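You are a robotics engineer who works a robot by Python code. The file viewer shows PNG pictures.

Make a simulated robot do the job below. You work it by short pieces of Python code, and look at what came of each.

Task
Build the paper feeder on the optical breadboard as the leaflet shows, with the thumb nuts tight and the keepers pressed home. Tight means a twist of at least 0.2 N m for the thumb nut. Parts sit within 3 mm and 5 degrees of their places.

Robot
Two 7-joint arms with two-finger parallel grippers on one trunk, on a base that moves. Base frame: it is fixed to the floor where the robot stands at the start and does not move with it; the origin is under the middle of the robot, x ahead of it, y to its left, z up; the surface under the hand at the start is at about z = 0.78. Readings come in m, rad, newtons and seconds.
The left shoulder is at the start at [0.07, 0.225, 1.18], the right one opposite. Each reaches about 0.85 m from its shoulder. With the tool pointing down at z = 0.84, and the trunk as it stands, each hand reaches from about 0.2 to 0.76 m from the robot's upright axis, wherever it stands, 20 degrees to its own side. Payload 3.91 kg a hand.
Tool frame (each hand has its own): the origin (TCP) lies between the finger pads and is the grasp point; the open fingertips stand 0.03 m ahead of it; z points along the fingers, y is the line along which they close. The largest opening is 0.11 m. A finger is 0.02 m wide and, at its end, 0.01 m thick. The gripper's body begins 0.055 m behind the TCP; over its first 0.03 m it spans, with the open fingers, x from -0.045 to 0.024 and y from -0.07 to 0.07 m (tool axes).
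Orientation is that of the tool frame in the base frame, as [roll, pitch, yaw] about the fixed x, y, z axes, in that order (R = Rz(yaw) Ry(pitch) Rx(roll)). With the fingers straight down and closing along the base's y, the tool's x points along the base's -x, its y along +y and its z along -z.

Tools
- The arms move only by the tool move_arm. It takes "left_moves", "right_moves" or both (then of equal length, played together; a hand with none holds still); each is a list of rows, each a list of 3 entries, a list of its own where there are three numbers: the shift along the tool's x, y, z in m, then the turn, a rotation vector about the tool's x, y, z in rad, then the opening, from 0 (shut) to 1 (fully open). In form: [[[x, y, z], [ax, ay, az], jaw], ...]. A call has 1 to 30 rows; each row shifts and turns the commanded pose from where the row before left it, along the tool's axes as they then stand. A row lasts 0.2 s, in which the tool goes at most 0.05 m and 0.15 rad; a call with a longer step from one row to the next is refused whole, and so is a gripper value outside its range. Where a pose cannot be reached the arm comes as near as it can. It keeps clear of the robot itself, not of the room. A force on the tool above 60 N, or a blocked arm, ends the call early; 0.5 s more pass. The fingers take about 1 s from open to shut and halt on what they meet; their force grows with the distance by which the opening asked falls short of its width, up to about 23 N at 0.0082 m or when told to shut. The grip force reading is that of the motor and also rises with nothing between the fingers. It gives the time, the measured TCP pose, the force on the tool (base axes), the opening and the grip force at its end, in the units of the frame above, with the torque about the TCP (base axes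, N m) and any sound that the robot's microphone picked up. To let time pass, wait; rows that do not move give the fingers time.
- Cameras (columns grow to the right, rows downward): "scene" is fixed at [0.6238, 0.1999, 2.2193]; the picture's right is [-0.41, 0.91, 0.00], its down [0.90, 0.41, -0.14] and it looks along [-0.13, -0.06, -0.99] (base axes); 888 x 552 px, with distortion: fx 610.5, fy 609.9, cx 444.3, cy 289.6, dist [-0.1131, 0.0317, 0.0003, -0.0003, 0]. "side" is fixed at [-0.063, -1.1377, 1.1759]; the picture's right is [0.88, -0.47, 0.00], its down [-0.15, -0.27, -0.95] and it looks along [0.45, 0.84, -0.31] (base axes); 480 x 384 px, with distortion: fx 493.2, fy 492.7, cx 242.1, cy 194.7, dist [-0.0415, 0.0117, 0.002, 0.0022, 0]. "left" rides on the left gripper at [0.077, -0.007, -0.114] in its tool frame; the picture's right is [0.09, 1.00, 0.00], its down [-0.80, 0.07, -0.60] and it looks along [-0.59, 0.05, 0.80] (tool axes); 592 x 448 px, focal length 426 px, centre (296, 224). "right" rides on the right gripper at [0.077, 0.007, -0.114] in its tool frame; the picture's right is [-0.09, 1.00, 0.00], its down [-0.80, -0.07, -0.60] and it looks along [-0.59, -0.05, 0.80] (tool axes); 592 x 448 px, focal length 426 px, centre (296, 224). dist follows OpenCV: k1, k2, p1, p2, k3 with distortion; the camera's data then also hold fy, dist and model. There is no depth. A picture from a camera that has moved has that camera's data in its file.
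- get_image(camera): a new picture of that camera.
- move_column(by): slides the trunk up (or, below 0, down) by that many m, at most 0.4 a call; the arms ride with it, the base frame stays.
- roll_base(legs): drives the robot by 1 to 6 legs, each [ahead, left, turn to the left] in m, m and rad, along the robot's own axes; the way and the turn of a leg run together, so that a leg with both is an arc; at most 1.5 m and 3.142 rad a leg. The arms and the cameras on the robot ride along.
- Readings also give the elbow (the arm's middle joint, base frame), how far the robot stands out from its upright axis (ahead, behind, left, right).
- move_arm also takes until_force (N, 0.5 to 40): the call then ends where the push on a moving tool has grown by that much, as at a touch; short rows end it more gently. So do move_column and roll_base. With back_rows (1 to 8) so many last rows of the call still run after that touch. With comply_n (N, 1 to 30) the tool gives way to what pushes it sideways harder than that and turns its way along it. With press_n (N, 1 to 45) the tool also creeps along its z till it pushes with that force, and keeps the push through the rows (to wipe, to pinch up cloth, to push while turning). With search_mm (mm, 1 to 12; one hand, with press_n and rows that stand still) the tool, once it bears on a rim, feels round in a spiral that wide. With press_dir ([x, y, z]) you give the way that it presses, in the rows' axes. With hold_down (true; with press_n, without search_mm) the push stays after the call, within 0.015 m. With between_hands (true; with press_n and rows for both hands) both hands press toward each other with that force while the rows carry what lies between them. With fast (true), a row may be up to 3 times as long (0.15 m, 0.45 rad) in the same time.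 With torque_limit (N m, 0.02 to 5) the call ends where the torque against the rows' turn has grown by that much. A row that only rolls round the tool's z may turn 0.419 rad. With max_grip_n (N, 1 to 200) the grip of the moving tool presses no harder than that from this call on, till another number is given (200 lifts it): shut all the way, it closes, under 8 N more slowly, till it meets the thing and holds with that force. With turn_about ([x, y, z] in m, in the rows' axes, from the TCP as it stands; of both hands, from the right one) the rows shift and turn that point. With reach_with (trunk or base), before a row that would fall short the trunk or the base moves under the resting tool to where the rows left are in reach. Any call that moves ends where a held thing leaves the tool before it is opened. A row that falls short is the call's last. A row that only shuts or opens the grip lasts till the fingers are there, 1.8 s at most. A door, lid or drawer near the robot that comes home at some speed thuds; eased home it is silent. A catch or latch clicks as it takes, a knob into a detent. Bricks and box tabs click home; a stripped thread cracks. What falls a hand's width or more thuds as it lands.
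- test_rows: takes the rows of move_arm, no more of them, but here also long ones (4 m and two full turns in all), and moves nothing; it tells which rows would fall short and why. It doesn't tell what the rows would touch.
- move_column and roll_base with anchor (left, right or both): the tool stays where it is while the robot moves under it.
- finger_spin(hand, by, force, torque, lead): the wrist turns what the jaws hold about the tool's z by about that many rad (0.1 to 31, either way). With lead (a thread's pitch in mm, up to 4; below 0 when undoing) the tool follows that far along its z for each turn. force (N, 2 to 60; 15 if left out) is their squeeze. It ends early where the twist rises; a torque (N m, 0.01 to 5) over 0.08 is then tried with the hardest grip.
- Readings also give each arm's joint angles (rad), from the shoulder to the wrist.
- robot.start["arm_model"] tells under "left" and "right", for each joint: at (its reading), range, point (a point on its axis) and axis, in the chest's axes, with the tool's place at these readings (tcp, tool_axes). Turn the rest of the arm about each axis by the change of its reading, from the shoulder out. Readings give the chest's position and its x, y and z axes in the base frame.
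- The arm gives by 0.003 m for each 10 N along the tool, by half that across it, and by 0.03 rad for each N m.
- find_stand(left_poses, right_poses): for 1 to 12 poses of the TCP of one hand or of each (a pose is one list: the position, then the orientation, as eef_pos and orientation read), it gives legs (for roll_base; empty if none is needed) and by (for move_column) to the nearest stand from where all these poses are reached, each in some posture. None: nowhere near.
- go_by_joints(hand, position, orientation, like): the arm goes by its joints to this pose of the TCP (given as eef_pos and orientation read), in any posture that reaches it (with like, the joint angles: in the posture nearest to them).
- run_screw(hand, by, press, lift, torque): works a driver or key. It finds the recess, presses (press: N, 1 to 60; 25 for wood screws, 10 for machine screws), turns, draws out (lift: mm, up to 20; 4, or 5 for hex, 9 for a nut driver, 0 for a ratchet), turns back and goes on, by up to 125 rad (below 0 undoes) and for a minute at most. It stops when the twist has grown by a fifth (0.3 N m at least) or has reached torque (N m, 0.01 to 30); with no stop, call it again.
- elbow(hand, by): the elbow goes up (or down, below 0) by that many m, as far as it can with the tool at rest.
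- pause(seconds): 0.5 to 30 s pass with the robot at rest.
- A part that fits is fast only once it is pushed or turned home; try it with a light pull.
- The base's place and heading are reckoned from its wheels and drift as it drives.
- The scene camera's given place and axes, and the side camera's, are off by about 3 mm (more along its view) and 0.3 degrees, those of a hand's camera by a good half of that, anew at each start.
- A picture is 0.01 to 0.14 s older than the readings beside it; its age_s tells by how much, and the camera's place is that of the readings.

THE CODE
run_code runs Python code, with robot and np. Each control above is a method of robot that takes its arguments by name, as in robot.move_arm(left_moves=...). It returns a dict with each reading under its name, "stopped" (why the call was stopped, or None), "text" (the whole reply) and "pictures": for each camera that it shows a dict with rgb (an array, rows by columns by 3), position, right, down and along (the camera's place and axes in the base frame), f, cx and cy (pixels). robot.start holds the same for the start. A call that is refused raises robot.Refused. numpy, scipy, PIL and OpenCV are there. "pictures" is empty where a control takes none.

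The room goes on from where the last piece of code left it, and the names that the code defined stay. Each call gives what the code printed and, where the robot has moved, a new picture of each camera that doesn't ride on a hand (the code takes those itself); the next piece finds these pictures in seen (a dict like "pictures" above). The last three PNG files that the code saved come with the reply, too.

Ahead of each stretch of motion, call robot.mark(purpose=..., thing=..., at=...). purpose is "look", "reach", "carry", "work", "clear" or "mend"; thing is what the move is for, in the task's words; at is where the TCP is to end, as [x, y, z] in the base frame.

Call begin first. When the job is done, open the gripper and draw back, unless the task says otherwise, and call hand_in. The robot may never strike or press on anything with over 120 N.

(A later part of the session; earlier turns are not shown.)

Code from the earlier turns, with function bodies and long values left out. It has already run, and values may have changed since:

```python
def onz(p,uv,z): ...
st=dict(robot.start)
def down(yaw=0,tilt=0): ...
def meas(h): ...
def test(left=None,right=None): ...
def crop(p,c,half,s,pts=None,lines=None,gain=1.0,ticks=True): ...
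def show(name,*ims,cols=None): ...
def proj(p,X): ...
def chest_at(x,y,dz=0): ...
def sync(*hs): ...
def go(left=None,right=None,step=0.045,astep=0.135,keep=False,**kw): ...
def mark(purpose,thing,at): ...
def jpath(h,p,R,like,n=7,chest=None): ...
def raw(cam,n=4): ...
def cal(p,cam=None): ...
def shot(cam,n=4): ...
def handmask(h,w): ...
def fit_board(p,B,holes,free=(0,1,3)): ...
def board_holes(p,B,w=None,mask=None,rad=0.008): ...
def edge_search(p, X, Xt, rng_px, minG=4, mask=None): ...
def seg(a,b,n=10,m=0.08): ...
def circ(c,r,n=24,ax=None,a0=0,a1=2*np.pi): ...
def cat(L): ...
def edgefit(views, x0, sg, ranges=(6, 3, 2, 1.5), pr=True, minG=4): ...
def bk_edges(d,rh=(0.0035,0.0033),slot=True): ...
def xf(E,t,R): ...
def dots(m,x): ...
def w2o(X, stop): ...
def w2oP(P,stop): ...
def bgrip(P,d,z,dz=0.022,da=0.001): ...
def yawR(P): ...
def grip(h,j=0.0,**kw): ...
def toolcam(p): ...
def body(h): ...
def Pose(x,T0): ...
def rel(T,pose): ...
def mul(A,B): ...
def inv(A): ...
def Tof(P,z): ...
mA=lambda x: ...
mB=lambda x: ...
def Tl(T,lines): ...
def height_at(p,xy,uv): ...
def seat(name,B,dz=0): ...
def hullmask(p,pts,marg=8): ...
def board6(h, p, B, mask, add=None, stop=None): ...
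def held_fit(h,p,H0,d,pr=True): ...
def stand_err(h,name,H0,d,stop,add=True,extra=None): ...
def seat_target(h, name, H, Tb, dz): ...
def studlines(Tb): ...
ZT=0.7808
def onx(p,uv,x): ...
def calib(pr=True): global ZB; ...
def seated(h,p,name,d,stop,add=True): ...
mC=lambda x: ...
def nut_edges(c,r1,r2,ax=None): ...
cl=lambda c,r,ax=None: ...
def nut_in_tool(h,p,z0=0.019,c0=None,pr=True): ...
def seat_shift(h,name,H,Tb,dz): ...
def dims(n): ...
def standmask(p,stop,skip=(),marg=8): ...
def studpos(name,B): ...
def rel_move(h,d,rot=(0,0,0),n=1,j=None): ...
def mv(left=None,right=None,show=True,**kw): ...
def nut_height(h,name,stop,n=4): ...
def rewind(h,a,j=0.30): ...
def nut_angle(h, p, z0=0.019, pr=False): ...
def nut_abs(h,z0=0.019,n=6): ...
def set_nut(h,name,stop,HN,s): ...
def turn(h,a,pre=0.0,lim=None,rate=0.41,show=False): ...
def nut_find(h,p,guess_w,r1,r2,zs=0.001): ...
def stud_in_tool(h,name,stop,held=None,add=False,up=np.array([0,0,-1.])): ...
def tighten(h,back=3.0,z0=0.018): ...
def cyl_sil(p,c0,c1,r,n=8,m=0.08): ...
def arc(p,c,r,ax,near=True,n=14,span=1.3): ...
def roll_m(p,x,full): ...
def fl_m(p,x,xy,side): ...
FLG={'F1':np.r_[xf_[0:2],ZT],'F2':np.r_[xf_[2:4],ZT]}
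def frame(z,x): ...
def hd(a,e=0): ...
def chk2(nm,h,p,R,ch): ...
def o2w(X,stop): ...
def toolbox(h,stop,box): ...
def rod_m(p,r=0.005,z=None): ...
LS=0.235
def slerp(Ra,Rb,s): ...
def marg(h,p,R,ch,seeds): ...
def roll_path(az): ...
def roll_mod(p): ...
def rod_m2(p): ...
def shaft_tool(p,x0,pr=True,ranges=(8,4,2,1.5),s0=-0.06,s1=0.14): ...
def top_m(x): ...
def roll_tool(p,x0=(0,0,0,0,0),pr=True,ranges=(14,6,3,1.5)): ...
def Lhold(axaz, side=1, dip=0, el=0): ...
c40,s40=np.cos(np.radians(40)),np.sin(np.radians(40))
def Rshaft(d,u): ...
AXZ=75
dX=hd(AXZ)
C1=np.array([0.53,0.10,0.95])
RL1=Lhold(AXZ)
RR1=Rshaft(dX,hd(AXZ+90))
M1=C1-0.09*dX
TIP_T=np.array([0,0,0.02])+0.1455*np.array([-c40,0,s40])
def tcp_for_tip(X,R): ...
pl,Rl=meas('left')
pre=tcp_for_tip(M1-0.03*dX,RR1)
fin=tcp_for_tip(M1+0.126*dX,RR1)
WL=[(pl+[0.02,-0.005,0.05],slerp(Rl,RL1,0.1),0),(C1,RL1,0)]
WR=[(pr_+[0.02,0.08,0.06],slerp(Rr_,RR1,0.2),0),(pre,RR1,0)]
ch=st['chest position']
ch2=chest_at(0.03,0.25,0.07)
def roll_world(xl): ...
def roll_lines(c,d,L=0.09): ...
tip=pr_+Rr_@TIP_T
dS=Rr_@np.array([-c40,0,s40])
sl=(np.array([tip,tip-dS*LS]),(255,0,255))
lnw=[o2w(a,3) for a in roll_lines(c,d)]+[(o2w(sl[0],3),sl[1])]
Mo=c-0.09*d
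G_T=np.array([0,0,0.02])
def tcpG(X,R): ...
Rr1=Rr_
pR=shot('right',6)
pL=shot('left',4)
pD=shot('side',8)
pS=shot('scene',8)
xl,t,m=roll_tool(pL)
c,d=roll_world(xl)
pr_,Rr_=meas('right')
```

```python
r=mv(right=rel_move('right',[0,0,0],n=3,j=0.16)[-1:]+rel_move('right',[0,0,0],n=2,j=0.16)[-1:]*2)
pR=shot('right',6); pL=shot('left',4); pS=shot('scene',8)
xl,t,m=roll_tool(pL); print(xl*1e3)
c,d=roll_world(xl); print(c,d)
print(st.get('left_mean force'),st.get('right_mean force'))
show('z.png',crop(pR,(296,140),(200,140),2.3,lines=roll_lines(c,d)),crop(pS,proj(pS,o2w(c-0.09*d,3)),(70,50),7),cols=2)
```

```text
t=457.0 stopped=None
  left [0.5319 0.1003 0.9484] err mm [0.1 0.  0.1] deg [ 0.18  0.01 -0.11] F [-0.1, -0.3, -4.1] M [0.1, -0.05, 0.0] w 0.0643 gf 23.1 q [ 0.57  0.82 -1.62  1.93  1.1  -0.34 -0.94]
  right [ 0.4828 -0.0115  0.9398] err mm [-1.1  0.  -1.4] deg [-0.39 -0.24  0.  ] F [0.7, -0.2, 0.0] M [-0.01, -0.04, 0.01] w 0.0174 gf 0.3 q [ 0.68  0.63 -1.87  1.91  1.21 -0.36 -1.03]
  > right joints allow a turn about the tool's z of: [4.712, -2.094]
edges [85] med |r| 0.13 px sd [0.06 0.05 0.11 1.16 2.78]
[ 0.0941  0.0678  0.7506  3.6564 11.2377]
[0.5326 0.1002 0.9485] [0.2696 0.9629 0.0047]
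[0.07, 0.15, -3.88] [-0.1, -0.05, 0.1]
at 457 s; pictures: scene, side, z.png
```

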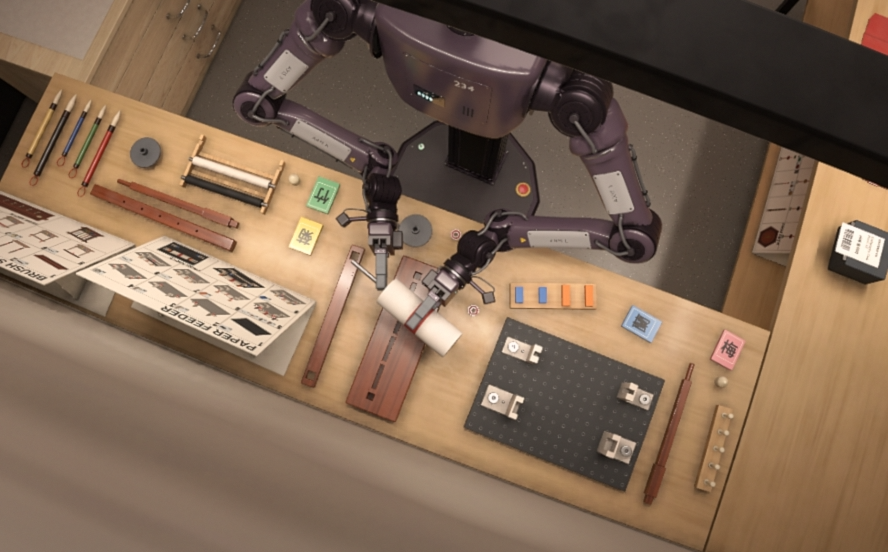

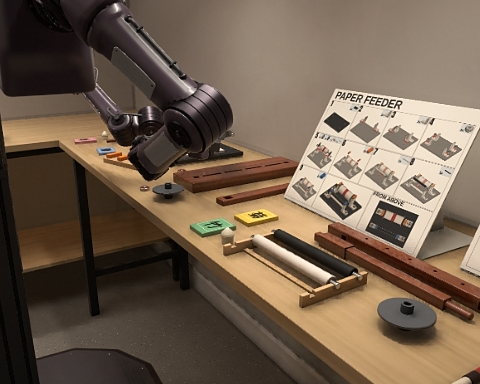

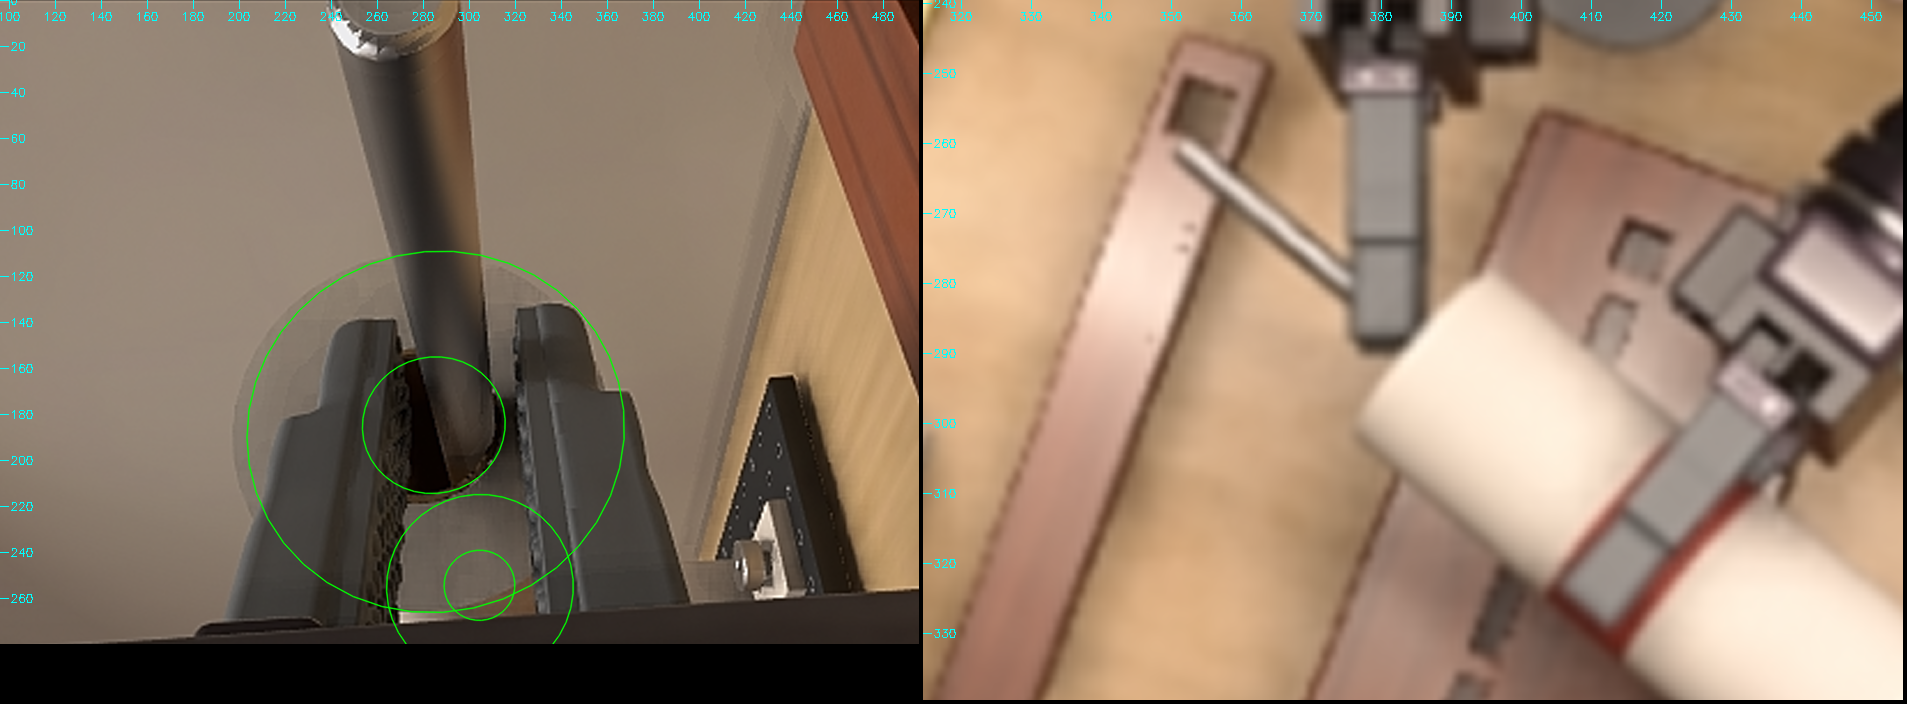

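```python
Mo=c-0.09*d
e1=w2o(onz(pS,(350.7,260.6),0.9415),3); print('rear protrusion',(Mo-e1)@d)
pr_,Rr_=meas('right'); Gn=pr_+Rr_@G_T; print('G',(Mo-Gn)@d)
back=(Mo-e1)@d-0.0275
dH=np.array([d[0],d[1],0]);dH/=np.linalg.norm(dH)
mark('work','shaft through the paper roll',pr_)
r=go(right=[(pr_-dH*back+[0,0,0.001],Rr_,0.2,0.03),(pr_-dH*back+[0,0,0.001],Rr_,0.2)])
pR=shot('right',6); pS=shot('scene',8)
show('z.png',crop(pR,(296,140),(200,140),2.3,lines=roll_lines(c,d)),crop(pS,proj(pS,o2w(c-0.12*d,3)),(70,50),7),cols=2)
```

```text
rear protrusion 0.09999489982167666
G 0.01806680084132041
t=458.2 stopped=None
  left [0.5321 0.1002 0.9482] err mm [ 0.2 -0.1 -0.2] deg [0. 0. 0.] F [0.3, -0.1, -3.7] M [0.12, -0.03, 0.01] w 0.0643 gf 23.2 q [ 0.57  0.82 -1.62  1.93  1.1  -0.34 -0.94]
  right [ 0.4653 -0.0808  0.942 ] err mm [2.  0.5 1.2] deg [ 0.34  0.35 -0.  ] F [-0.4, -0.2, 0.2] M [-0.01, -0.01, 0.0] w 0.0224 gf 0.0 q [ 0.67  0.86 -1.92  2.04  1.21 -0.24 -0.97]
  > right joints allow a turn about the tool's z of: [4.014, -2.094]
at 458 s; pictures: scene, side, z.png
```

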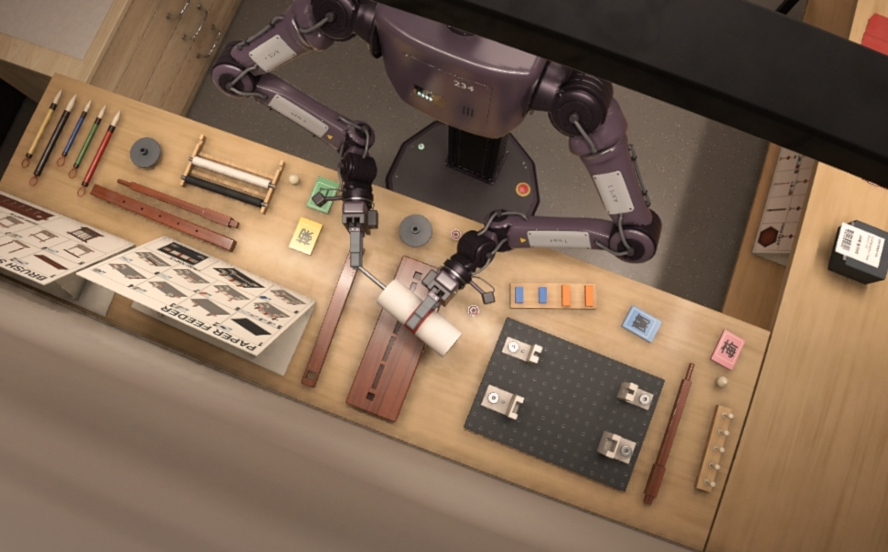

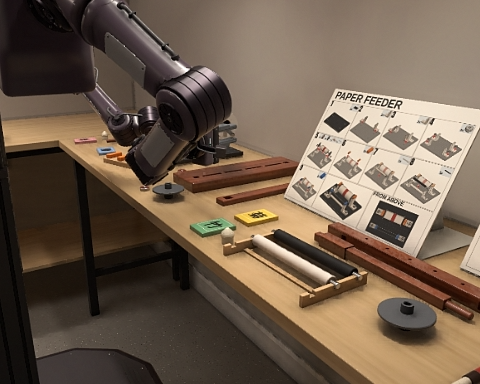

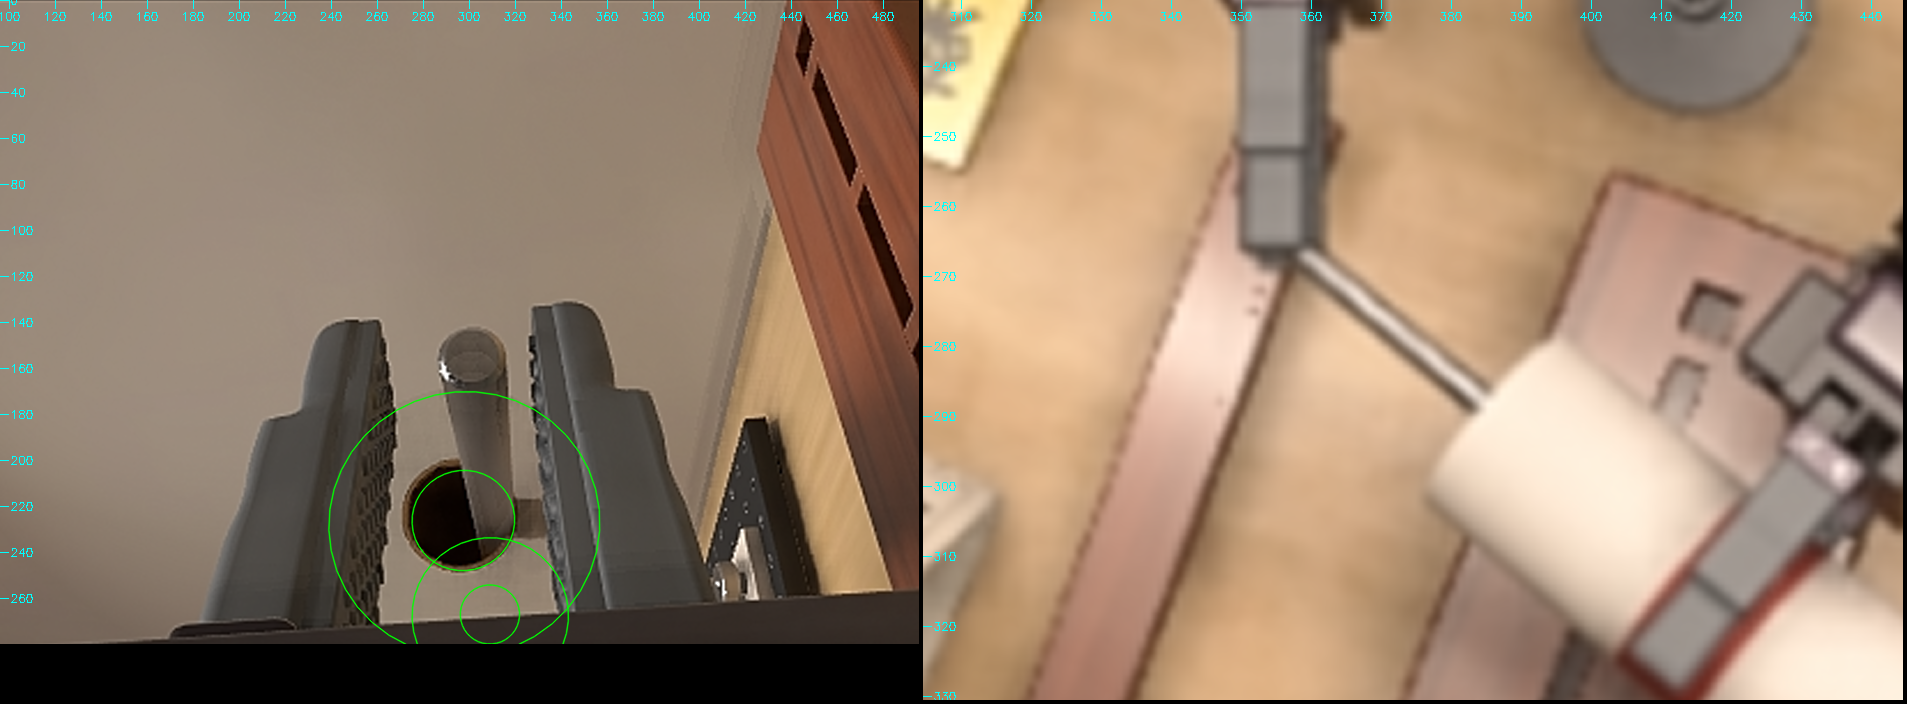

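```python
r=mv(right=rel_move('right',[0,0.0015,0],n=1,j=0.13)+[[[0,0,0],[0,0,0],0.0]])
pr_,Rr_=meas('right'); Gn=pr_+Rr_@G_T
fw=(Mo-Gn)@dH-0.018
r=go(right=[(pr_+dH*(fw-0.008),Rr_,0,0.016),(pr_+dH*fw,Rr_,0,0.008),(pr_+dH*fw,Rr_,0.2),(pr_+dH*fw,Rr_,0.2)])
pR=shot('right',6); pS=shot('scene',8); pL=shot('left',4)
xl,t,m=roll_tool(pL); print(xl*1e3); c,d=roll_world(xl); print(c,d)
show('z.png',crop(pR,(296,140),(200,140),2.3,lines=roll_lines(c,d)),crop(pS,proj(pS,o2w(c,3)),(70,60),7),cols=2)
F1=w2o(FLG['F1'],3)+[0.005,-0.003,0]
HUB_T=np.array([-0.0055,0,0.030])
def flange_pose(F,yaw,ztip):
    R=down(yaw,-29.8); return np.array([F[0],F[1],ztip])-R@HUB_T,R
for yaw in (90,110,130):
    p_,R_=flange_pose(F1,yaw,ZT+0.030); chk2('F1 %d'%yaw,'right',p_,R_,st['chest position'])
```

```text
t=458.9 stopped=None
  left [0.5319 0.0999 0.9484] err mm [-0.2 -0.3  0.2] deg [-0.13 -0.03 -0.06] F [-0.7, 0.9, -3.7] M [-0.03, -0.03, -0.04] w 0.0643 gf 23.4 q [ 0.57  0.82 -1.62  1.93  1.1  -0.34 -0.94]
  right [ 0.464  -0.0801  0.9413] err mm [-1.3  0.7  0.8] deg [-0.39 -0.24  0.  ] F [0.7, -0.1, 0.7] M [0.09, -0.02, 0.04] w 0.0095 gf 23.3 q [ 0.67  0.86 -1.92  2.03  1.21 -0.24 -0.97]
  > right joints allow a turn about the tool's z of: [4.014, -2.094]
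t=460.8 stopped=None
  left [0.5318 0.1003 0.9481] err mm [-0.1  0.4 -0.3] deg [0. 0. 0.] F [-0.3, 0.2, -4.4] M [-0.02, 0.01, 0.0] w 0.0643 gf 23.0 q [ 0.57  0.82 -1.62  1.93  1.1  -0.34 -0.94]
  right [ 0.4836 -0.0131  0.9404] err mm [ 0.4 -1.5 -0.9] deg [ 0.03  0.2  -0.  ] F [0.8, -0.7, -0.4] M [-0.01, -0.05, 0.0] w 0.0222 gf 0.1 q [ 0.69  0.64 -1.88  1.92  1.21 -0.36 -1.03]
  > right joints allow a turn about the tool's z of: [4.712, -2.094]
edges [85] med |r| 0.12 px sd [0.06 0.04 0.11 1.14 2.81]
[ 0.1089  0.0641  0.7362  4.0082 11.0993]
[0.5325 0.1002 0.9482] [0.2705 0.9627 0.003 ]
F1 90 [ 0.433 -0.702  0.84 ]
   q [ 0.05  0.69  0.48  1.23 -0.54 -1.31 -1.56] margin 0.69 elbow [ 0.13 -0.43  1.02]
   q [ 1.26  0.17  1.8   1.18  0.78 -0.08  1.87] margin 0.57 elbow [ 0.38 -0.3   1.15]
   q [ 1.01  1.33 -1.45  1.11 -1.02 -0.44 -0.23] margin 0.44 elbow [ 0.18 -0.52  1.2 ]
F1 110 [ 0.429 -0.703  0.84 ]
   q [ 0.68  1.47 -1.17  1.28 -0.8  -0.38 -0.59] margin 0.67 elbow [ 0.14 -0.53  1.21]
   q [ 0.22  1.43 -0.64  1.27 -0.83 -0.44 -0.67] margin 0.63 elbow [ 0.13 -0.53  1.19]
   q [ 1.15  0.14  1.7   1.27  0.81 -0.41  1.61] margin 0.54 elbow [ 0.37 -0.29  1.12]
F1 130 [ 0.426 -0.704  0.84 ]
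   q [ 0.72  1.57 -1.34  1.34 -0.56 -0.2  -0.9 ] margin 0.90 elbow [ 0.12 -0.53  1.23]
   q [-0.38  1.57 -0.24  1.34 -0.56 -0.2  -0.91] margin 0.78 elbow [ 0.12 -0.53  1.23]
   q [ 1.11  0.19  1.69  1.28  0.86 -0.66  1.27] margin 0.60 elbow [ 0.36 -0.31  1.11]
   q [ 0.71  0.15  1.28  1.3   0.78 -1.    1.84] margin 0.55 elbow [ 0.3  -0.3   1.02]
at 461 s; pictures: scene, side, z.png
```

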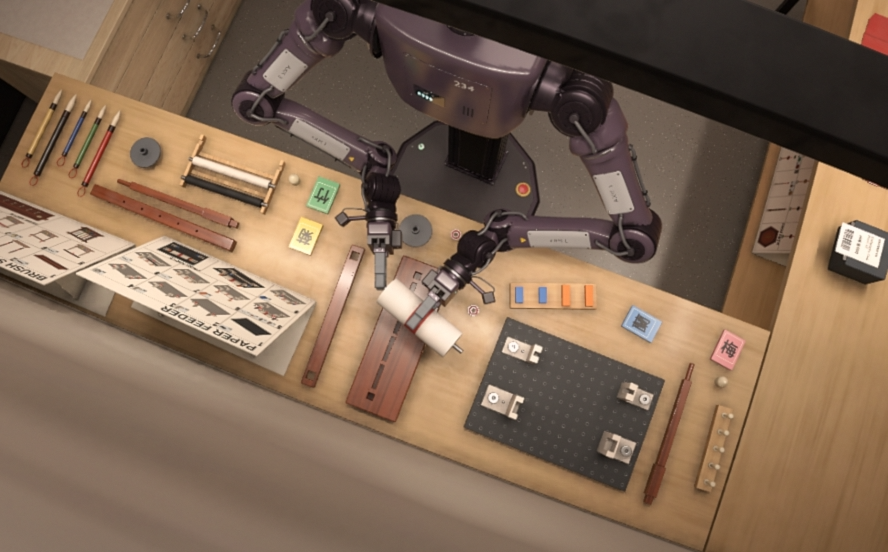

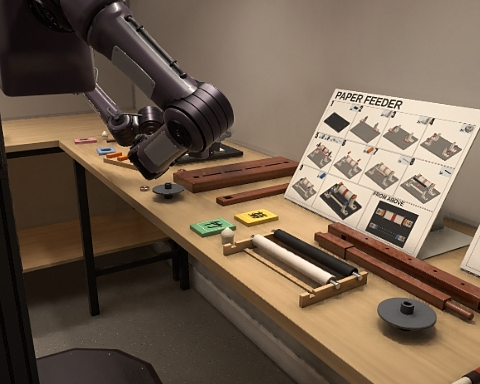

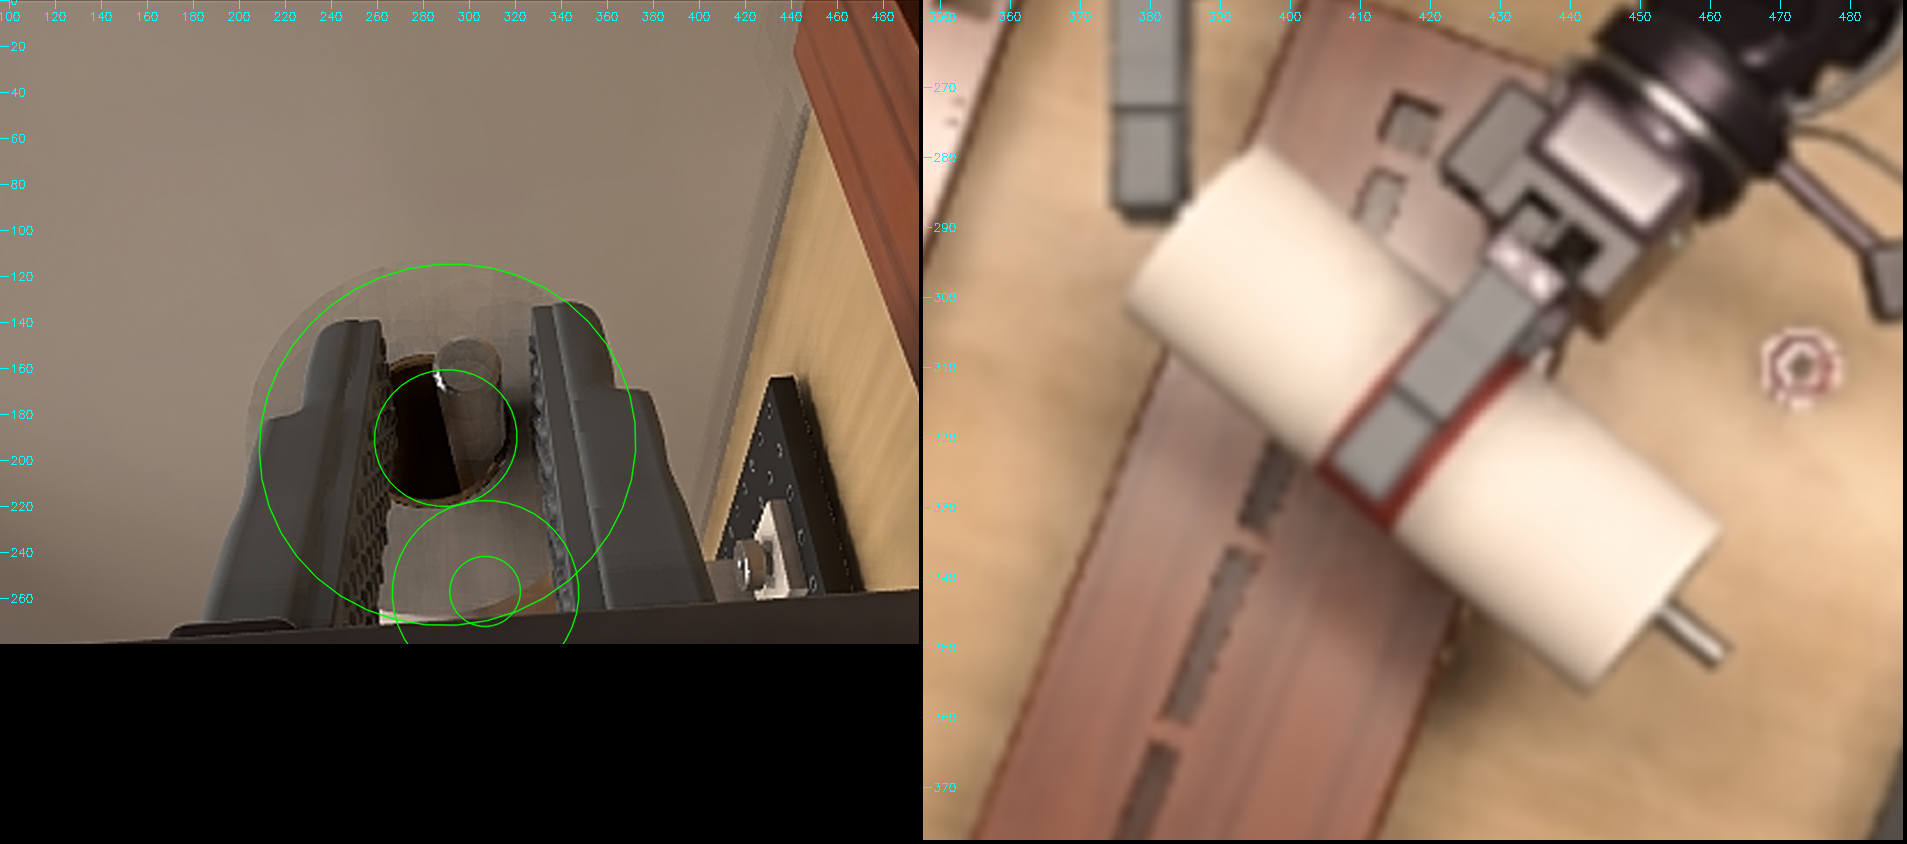

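```python
SHAFT_SCENE=pS
pF,RF=flange_pose(F1,130,ZT+0.030)
sync(); pr_,Rr_=meas('right')
WR=[(pr_-dH*0.06,Rr_,0.25),(np.array([0.44,-0.40,0.96]),slerp(Rr_,RF,0.55),0.3),(pF+[0,0,0.045],RF,0.3)]
test(right=WR+[(pF,RF,0.3)])
q=jpath('right',pF+[0,0,0.045],RF,[0.72,1.57,-1.34,1.34,-0.56,-0.2,-0.9])
```

```text
every row is in reach
[ 0.66  1.66 -1.19  1.42 -0.66 -0.2  -0.89] 0.0 margin 0.81
  [ 0.483 -0.02   0.945] z [0.91 0.41 0.  ] x [ 0.41 -0.91  0.  ] wrist [ 0.31 -0.1   0.94] el [ 0.26 -0.4   1.04]
  [ 0.525 -0.079  0.892] z [ 0.89  0.42 -0.14] x [ 0.45 -0.86  0.24] wrist [ 0.36 -0.16  0.92] el [ 0.24 -0.44  1.07]
  [ 0.557 -0.171  0.84 ] z [ 0.87  0.36 -0.34] x [ 0.48 -0.77  0.41] wrist [ 0.39 -0.24  0.9 ] el [ 0.21 -0.47  1.1 ]
  [ 0.569 -0.295  0.805] z [ 0.81  0.22 -0.54] x [ 0.52 -0.68  0.52] wrist [ 0.41 -0.34  0.91] el [ 0.19 -0.5   1.13]
  [ 0.553 -0.438  0.797] z [ 0.71  0.02 -0.71] x [ 0.56 -0.62  0.55] wrist [ 0.42 -0.44  0.93] el [ 0.16 -0.52  1.17]
  [ 0.505 -0.582  0.823] z [ 0.54 -0.2  -0.82] x [ 0.58 -0.61  0.53] wrist [ 0.4  -0.54  0.98] el [ 0.13 -0.53  1.21]
  [ 0.426 -0.704  0.885] z [ 0.32 -0.38 -0.87] x [ 0.56 -0.66  0.5 ] wrist [ 0.37 -0.63  1.05] el [ 0.1  -0.53  1.25]
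at 461 s; pictures: scene, side
```

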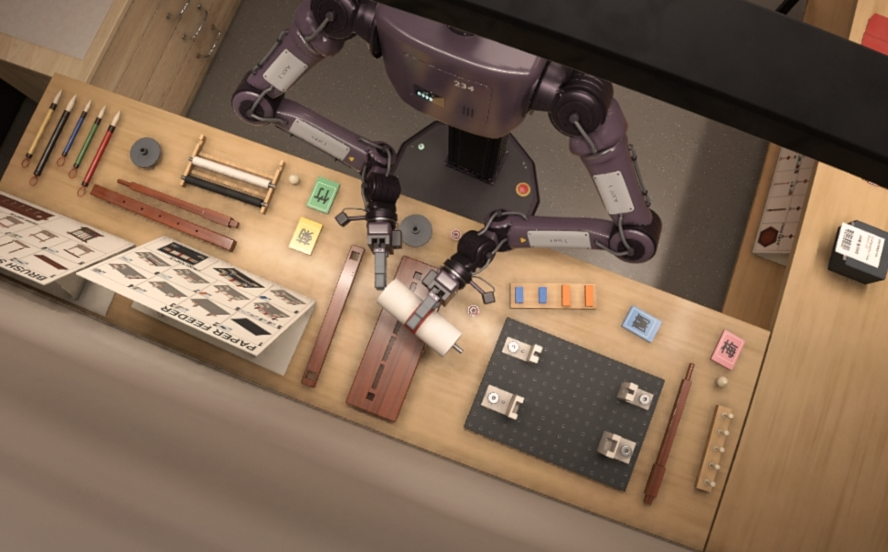

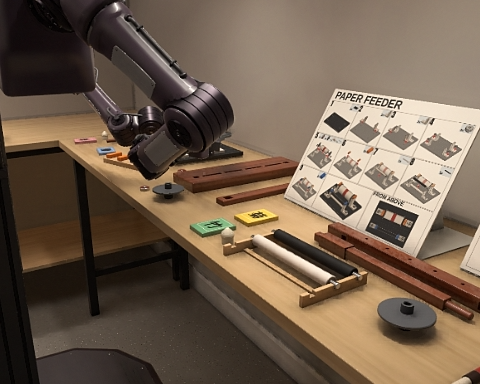

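```python
mark('reach','flange',pF)
r=go(right=WR)
pR=shot('right',8); pD=shot('side',8)
def fl_lines(c,ax=(0,0,1),hh=0.0125):
    ax=np.array(ax,float)
    return [circ(c+ax*a,rr,40,ax)[0][list(range(40))+[0]] for a,rr in((0,0.0395),(hh,0.0085),(hh,0.0053))]
show('z.png',crop(pR,(296,140),(150,140),4.5,lines=fl_lines(F1+[0,0,0.026]),gain=1.3),crop(pD,(400,290),(60,60),5))
```

```text
t=465.3 stopped=None
  left [0.5312 0.0994 0.9492] err mm [-0.6 -0.9  1.1] deg [ 0.11 -0.03 -0.  ] F [0.1, -0.1, -3.8] M [0.02, 0.01, -0.02] w 0.0643 gf 22.9 q [ 0.58  0.83 -1.62  1.93  1.1  -0.34 -0.94]
  right [ 0.4231 -0.7036  0.8786] err mm [-3.3  0.8 -6. ] deg [ 0.16 -0.1   0.14] F [0.4, -0.1, 0.4] M [0.0, 0.02, -0.02] w 0.0336 gf 0.1 q [ 0.89  1.67 -1.42  1.44 -0.64 -0.2  -0.9 ]
  > right joints allow a turn about the tool's z of: [3.84, -2.094]
at 465 s; pictures: scene, side, z.png
```

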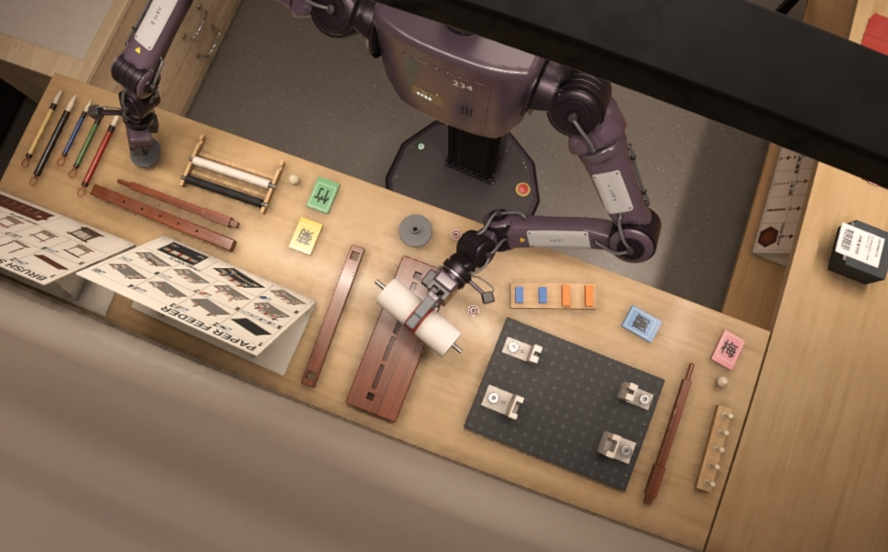

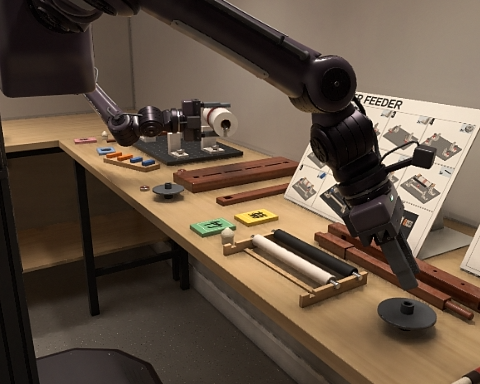

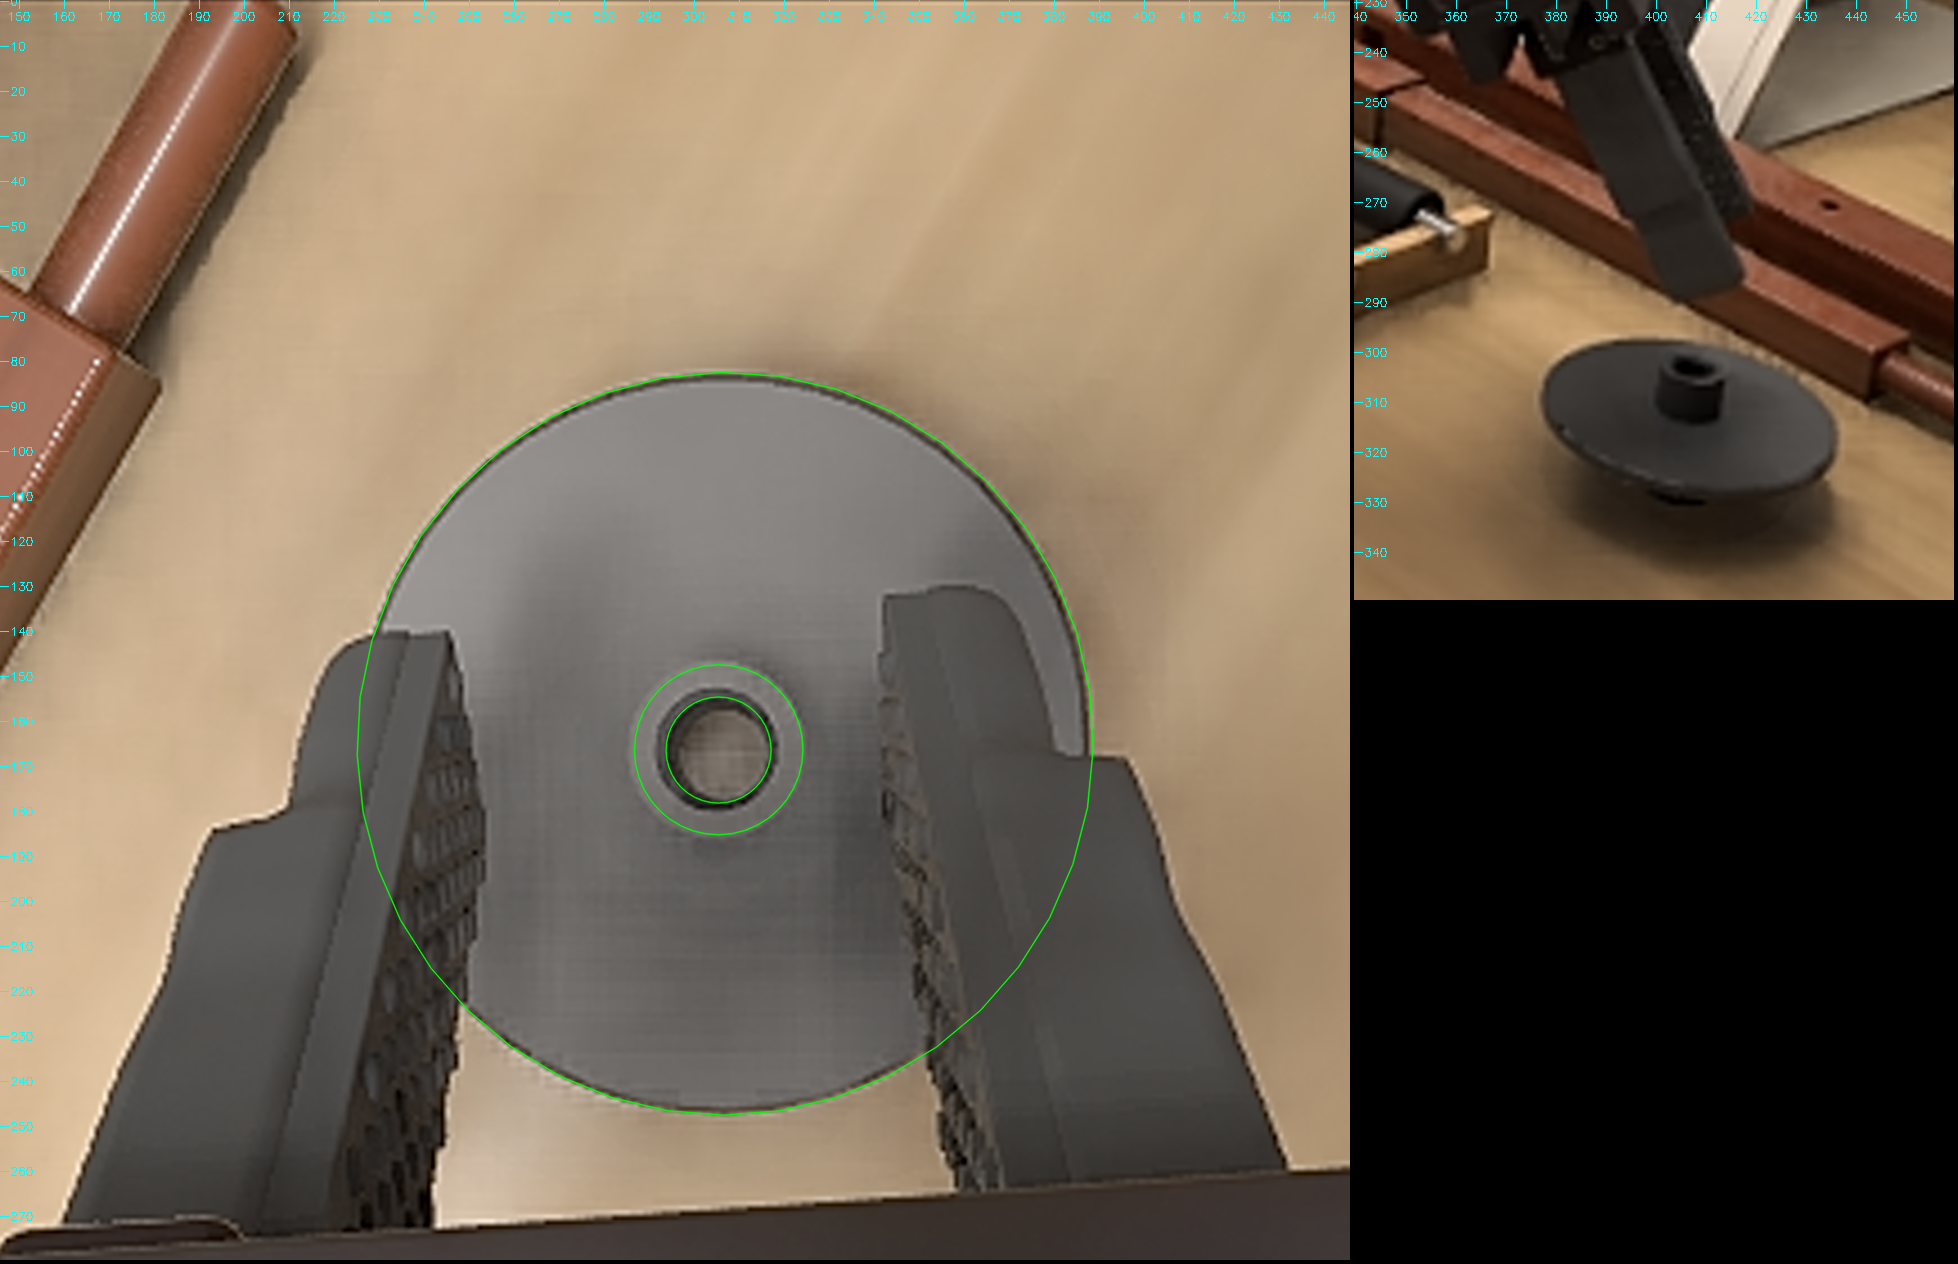

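```python
FL_R=pR; FL_D=pD
Fw=FLG['F1']
def fl_side(x):
    # x: cx,cy,zdisc,rdisc,hub h,hub r,thick
    c=np.array([x[0],x[1],x[2]]);v=pD['position']-c;a=np.arctan2(v[1],v[0])
    A=lambda z,r,a0,a1,n:(lambda th:(lambda f:(f(th),f(th+0.02)))(lambda t:c+[0,0,z]+r*np.c_[np.cos(t),np.sin(t),0*t]))(np.linspace(a0,a1,n)[:,None])
    return cat([A(0,x[3],a+1.6,a+2.75,16),A(0,x[3],a-2.75,a-1.6,16),A(-x[6],x[3],a-1.5,a-0.45,14),A(-x[6],x[3],a+0.45,a+1.5,14),A(0,x[5],a-1.1,a+1.1,9),A(x[4],x[5],a-1.1,a+1.1,9)]+cyl_sil(pD,c+[0,0,0.002],c+[0,0,0.010],x[5],n=5))
xd=edgefit([(pD,fl_side,None)],[Fw[0],Fw[1],ZT+0.026,0.0395,0.012,0.009,0.003],[0.001,0.001,0.003,0.001,0.003,0.001,0.001],ranges=(2,1.5,1.2),minG=2)
print(np.round(xd*1e3,2))
mk=lambda c: body('right')(c) and (c[1]<128 or 258<c[0]<338)
def fl_top(x):
    c=np.array([x[0],x[1],x[2]])
    return cat([circ(c-[0,0,0.0015],RD_,60),circ(c+[0,0,HH],x[3],24),circ(c+[0,0,HH],x[4],24),circ(c-[0,0,0.0245],x[5],24)])
RD_=0.0395;HH=0.012
xf1=edgefit([(pR,fl_top,mk)],[F1[0],F1[1],ZT+0.026,0.0089,0.0061,0.0053],[0.003,0.003,0.005,0.001,0.001,0.001],ranges=(2,1.5,1.2),minG=2)
print(np.round(xf1*1e3,2))
show('z.png',crop(pR,(306,166),(34,34),14,pts=list(fl_top(xf1)[0]),gain=1.3),crop(pD,(406,314),(34,24),14,pts=list(fl_side(xd)[0]),gain=1.8))
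```

```text
edges [76] med |r| 0.09 px sd [0.94 0.81 0.72 0.16 0.31 0.17 0.4 ]
[ 426.74 -711.11  806.94   39.44   12.81    8.55    4.03]
edges [103] med |r| 0.07 px sd [0.03 0.02 0.16 0.03 0.03 0.05]
[ 433.06 -712.02  807.7     8.86    6.17    5.22]
at 465 s; pictures: z.png
```

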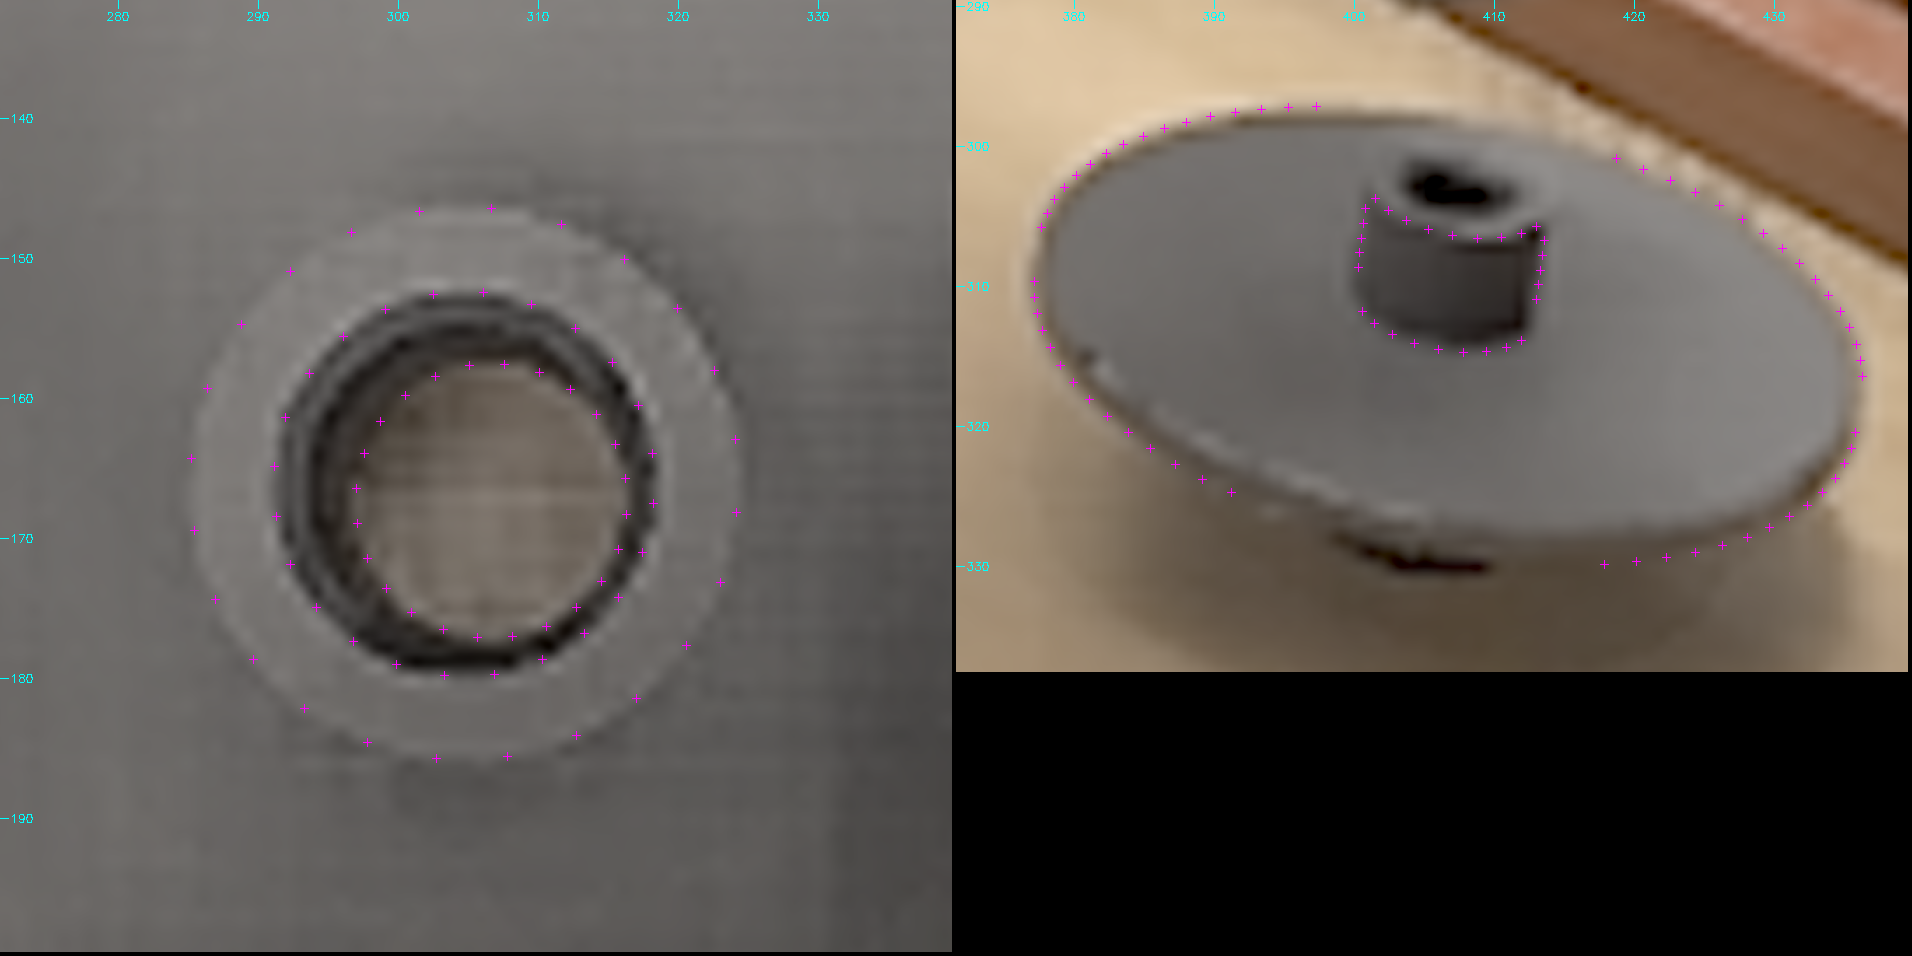

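```python
HH=0.0128
Fc=xf1[:3].copy()
pr_,Rr_=meas('right')
pF,RF=flange_pose(Fc,130,Fc[2]+0.003)
r=go(right=[(pF+[0,0,0.012],RF,0.25,0.014),(pF+[0,0,0.002],RF,0.23,0.005)])
def flange_tool(p,x0=None,free=False,pr=True,mk=None,ranges=(5,3,2,1.2)):
    # x: disc top centre in tool (3), axis angle in x-z plane, axis y comp
    t=toolcam(p['raw'])
    def m(x):
        c=np.array(x[:3]);ax=np.array([np.sin(x[3]),x[4],-np.cos(x[3])]);ax/=np.linalg.norm(ax)   # towards the hub
        return cat([circ(c-ax*0.0015,RD_,80,ax),circ(c+ax*HH,0.00617,30,ax),circ(c-ax*0.0245,0.00522,30,ax)])
    x=edgefit([(t,m,mk)],x0,[0.003,0.003,0.003,0.05 if free else 0.004,0.03 if free else 0.004],ranges=ranges,pr=pr,minG=2)
    return x,t,m
pR=shot('right',8); pD=shot('side',8)
pr_,Rr_=meas('right'); x0=np.r_[Rr_.T@(Fc-pr_),np.radians(29.8),0]; print(x0*1e3)
mkf=lambda c: body('right')(c) and (c[1]<126 or 270<c[0]<326)
xf2,t2,m2=flange_tool(pR,x0,mk=mkf); print(xf2[:3]*1e3,np.degrees(xf2[3:]))
show('z.png',crop(t2,(300,165),(110,110),4.5,pts=list(m2(xf2)[0]),gain=1.3),crop(pD,(406,305),(34,34),14,gain=1.8))
```

```text
t=467.2 stopped=None
  left [0.5311 0.0991 0.9482] err mm [-0.1 -0.3 -1. ] deg [0. 0. 0.] F [-0.3, 0.8, -3.4] M [0.02, 0.01, -0.01] w 0.0643 gf 23.2 q [ 0.58  0.82 -1.62  1.93  1.09 -0.34 -0.94]
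  right [ 0.4309 -0.7055  0.849 ] err mm [ 4.4 -1.2  7.5] deg [-0.24  0.03 -0.18] F [-1.0, 0.3, 9.5] M [-0.11, 0.09, -0.03] w 0.0256 gf 0.8 q [ 0.85  1.59 -1.45  1.35 -0.58 -0.2  -0.9 ]
  > right joints allow a turn about the tool's z of: [3.84, -2.094]
[-15.0999   2.3859  38.9805 520.1081   0.    ]
edges [69] med |r| 0.13 px sd [0.1  0.04 0.25 3.31 2.16]
[-14.9314   3.7007  40.1912] [28.7393 -1.7823]
at 467 s; pictures: scene, side, z.png
```

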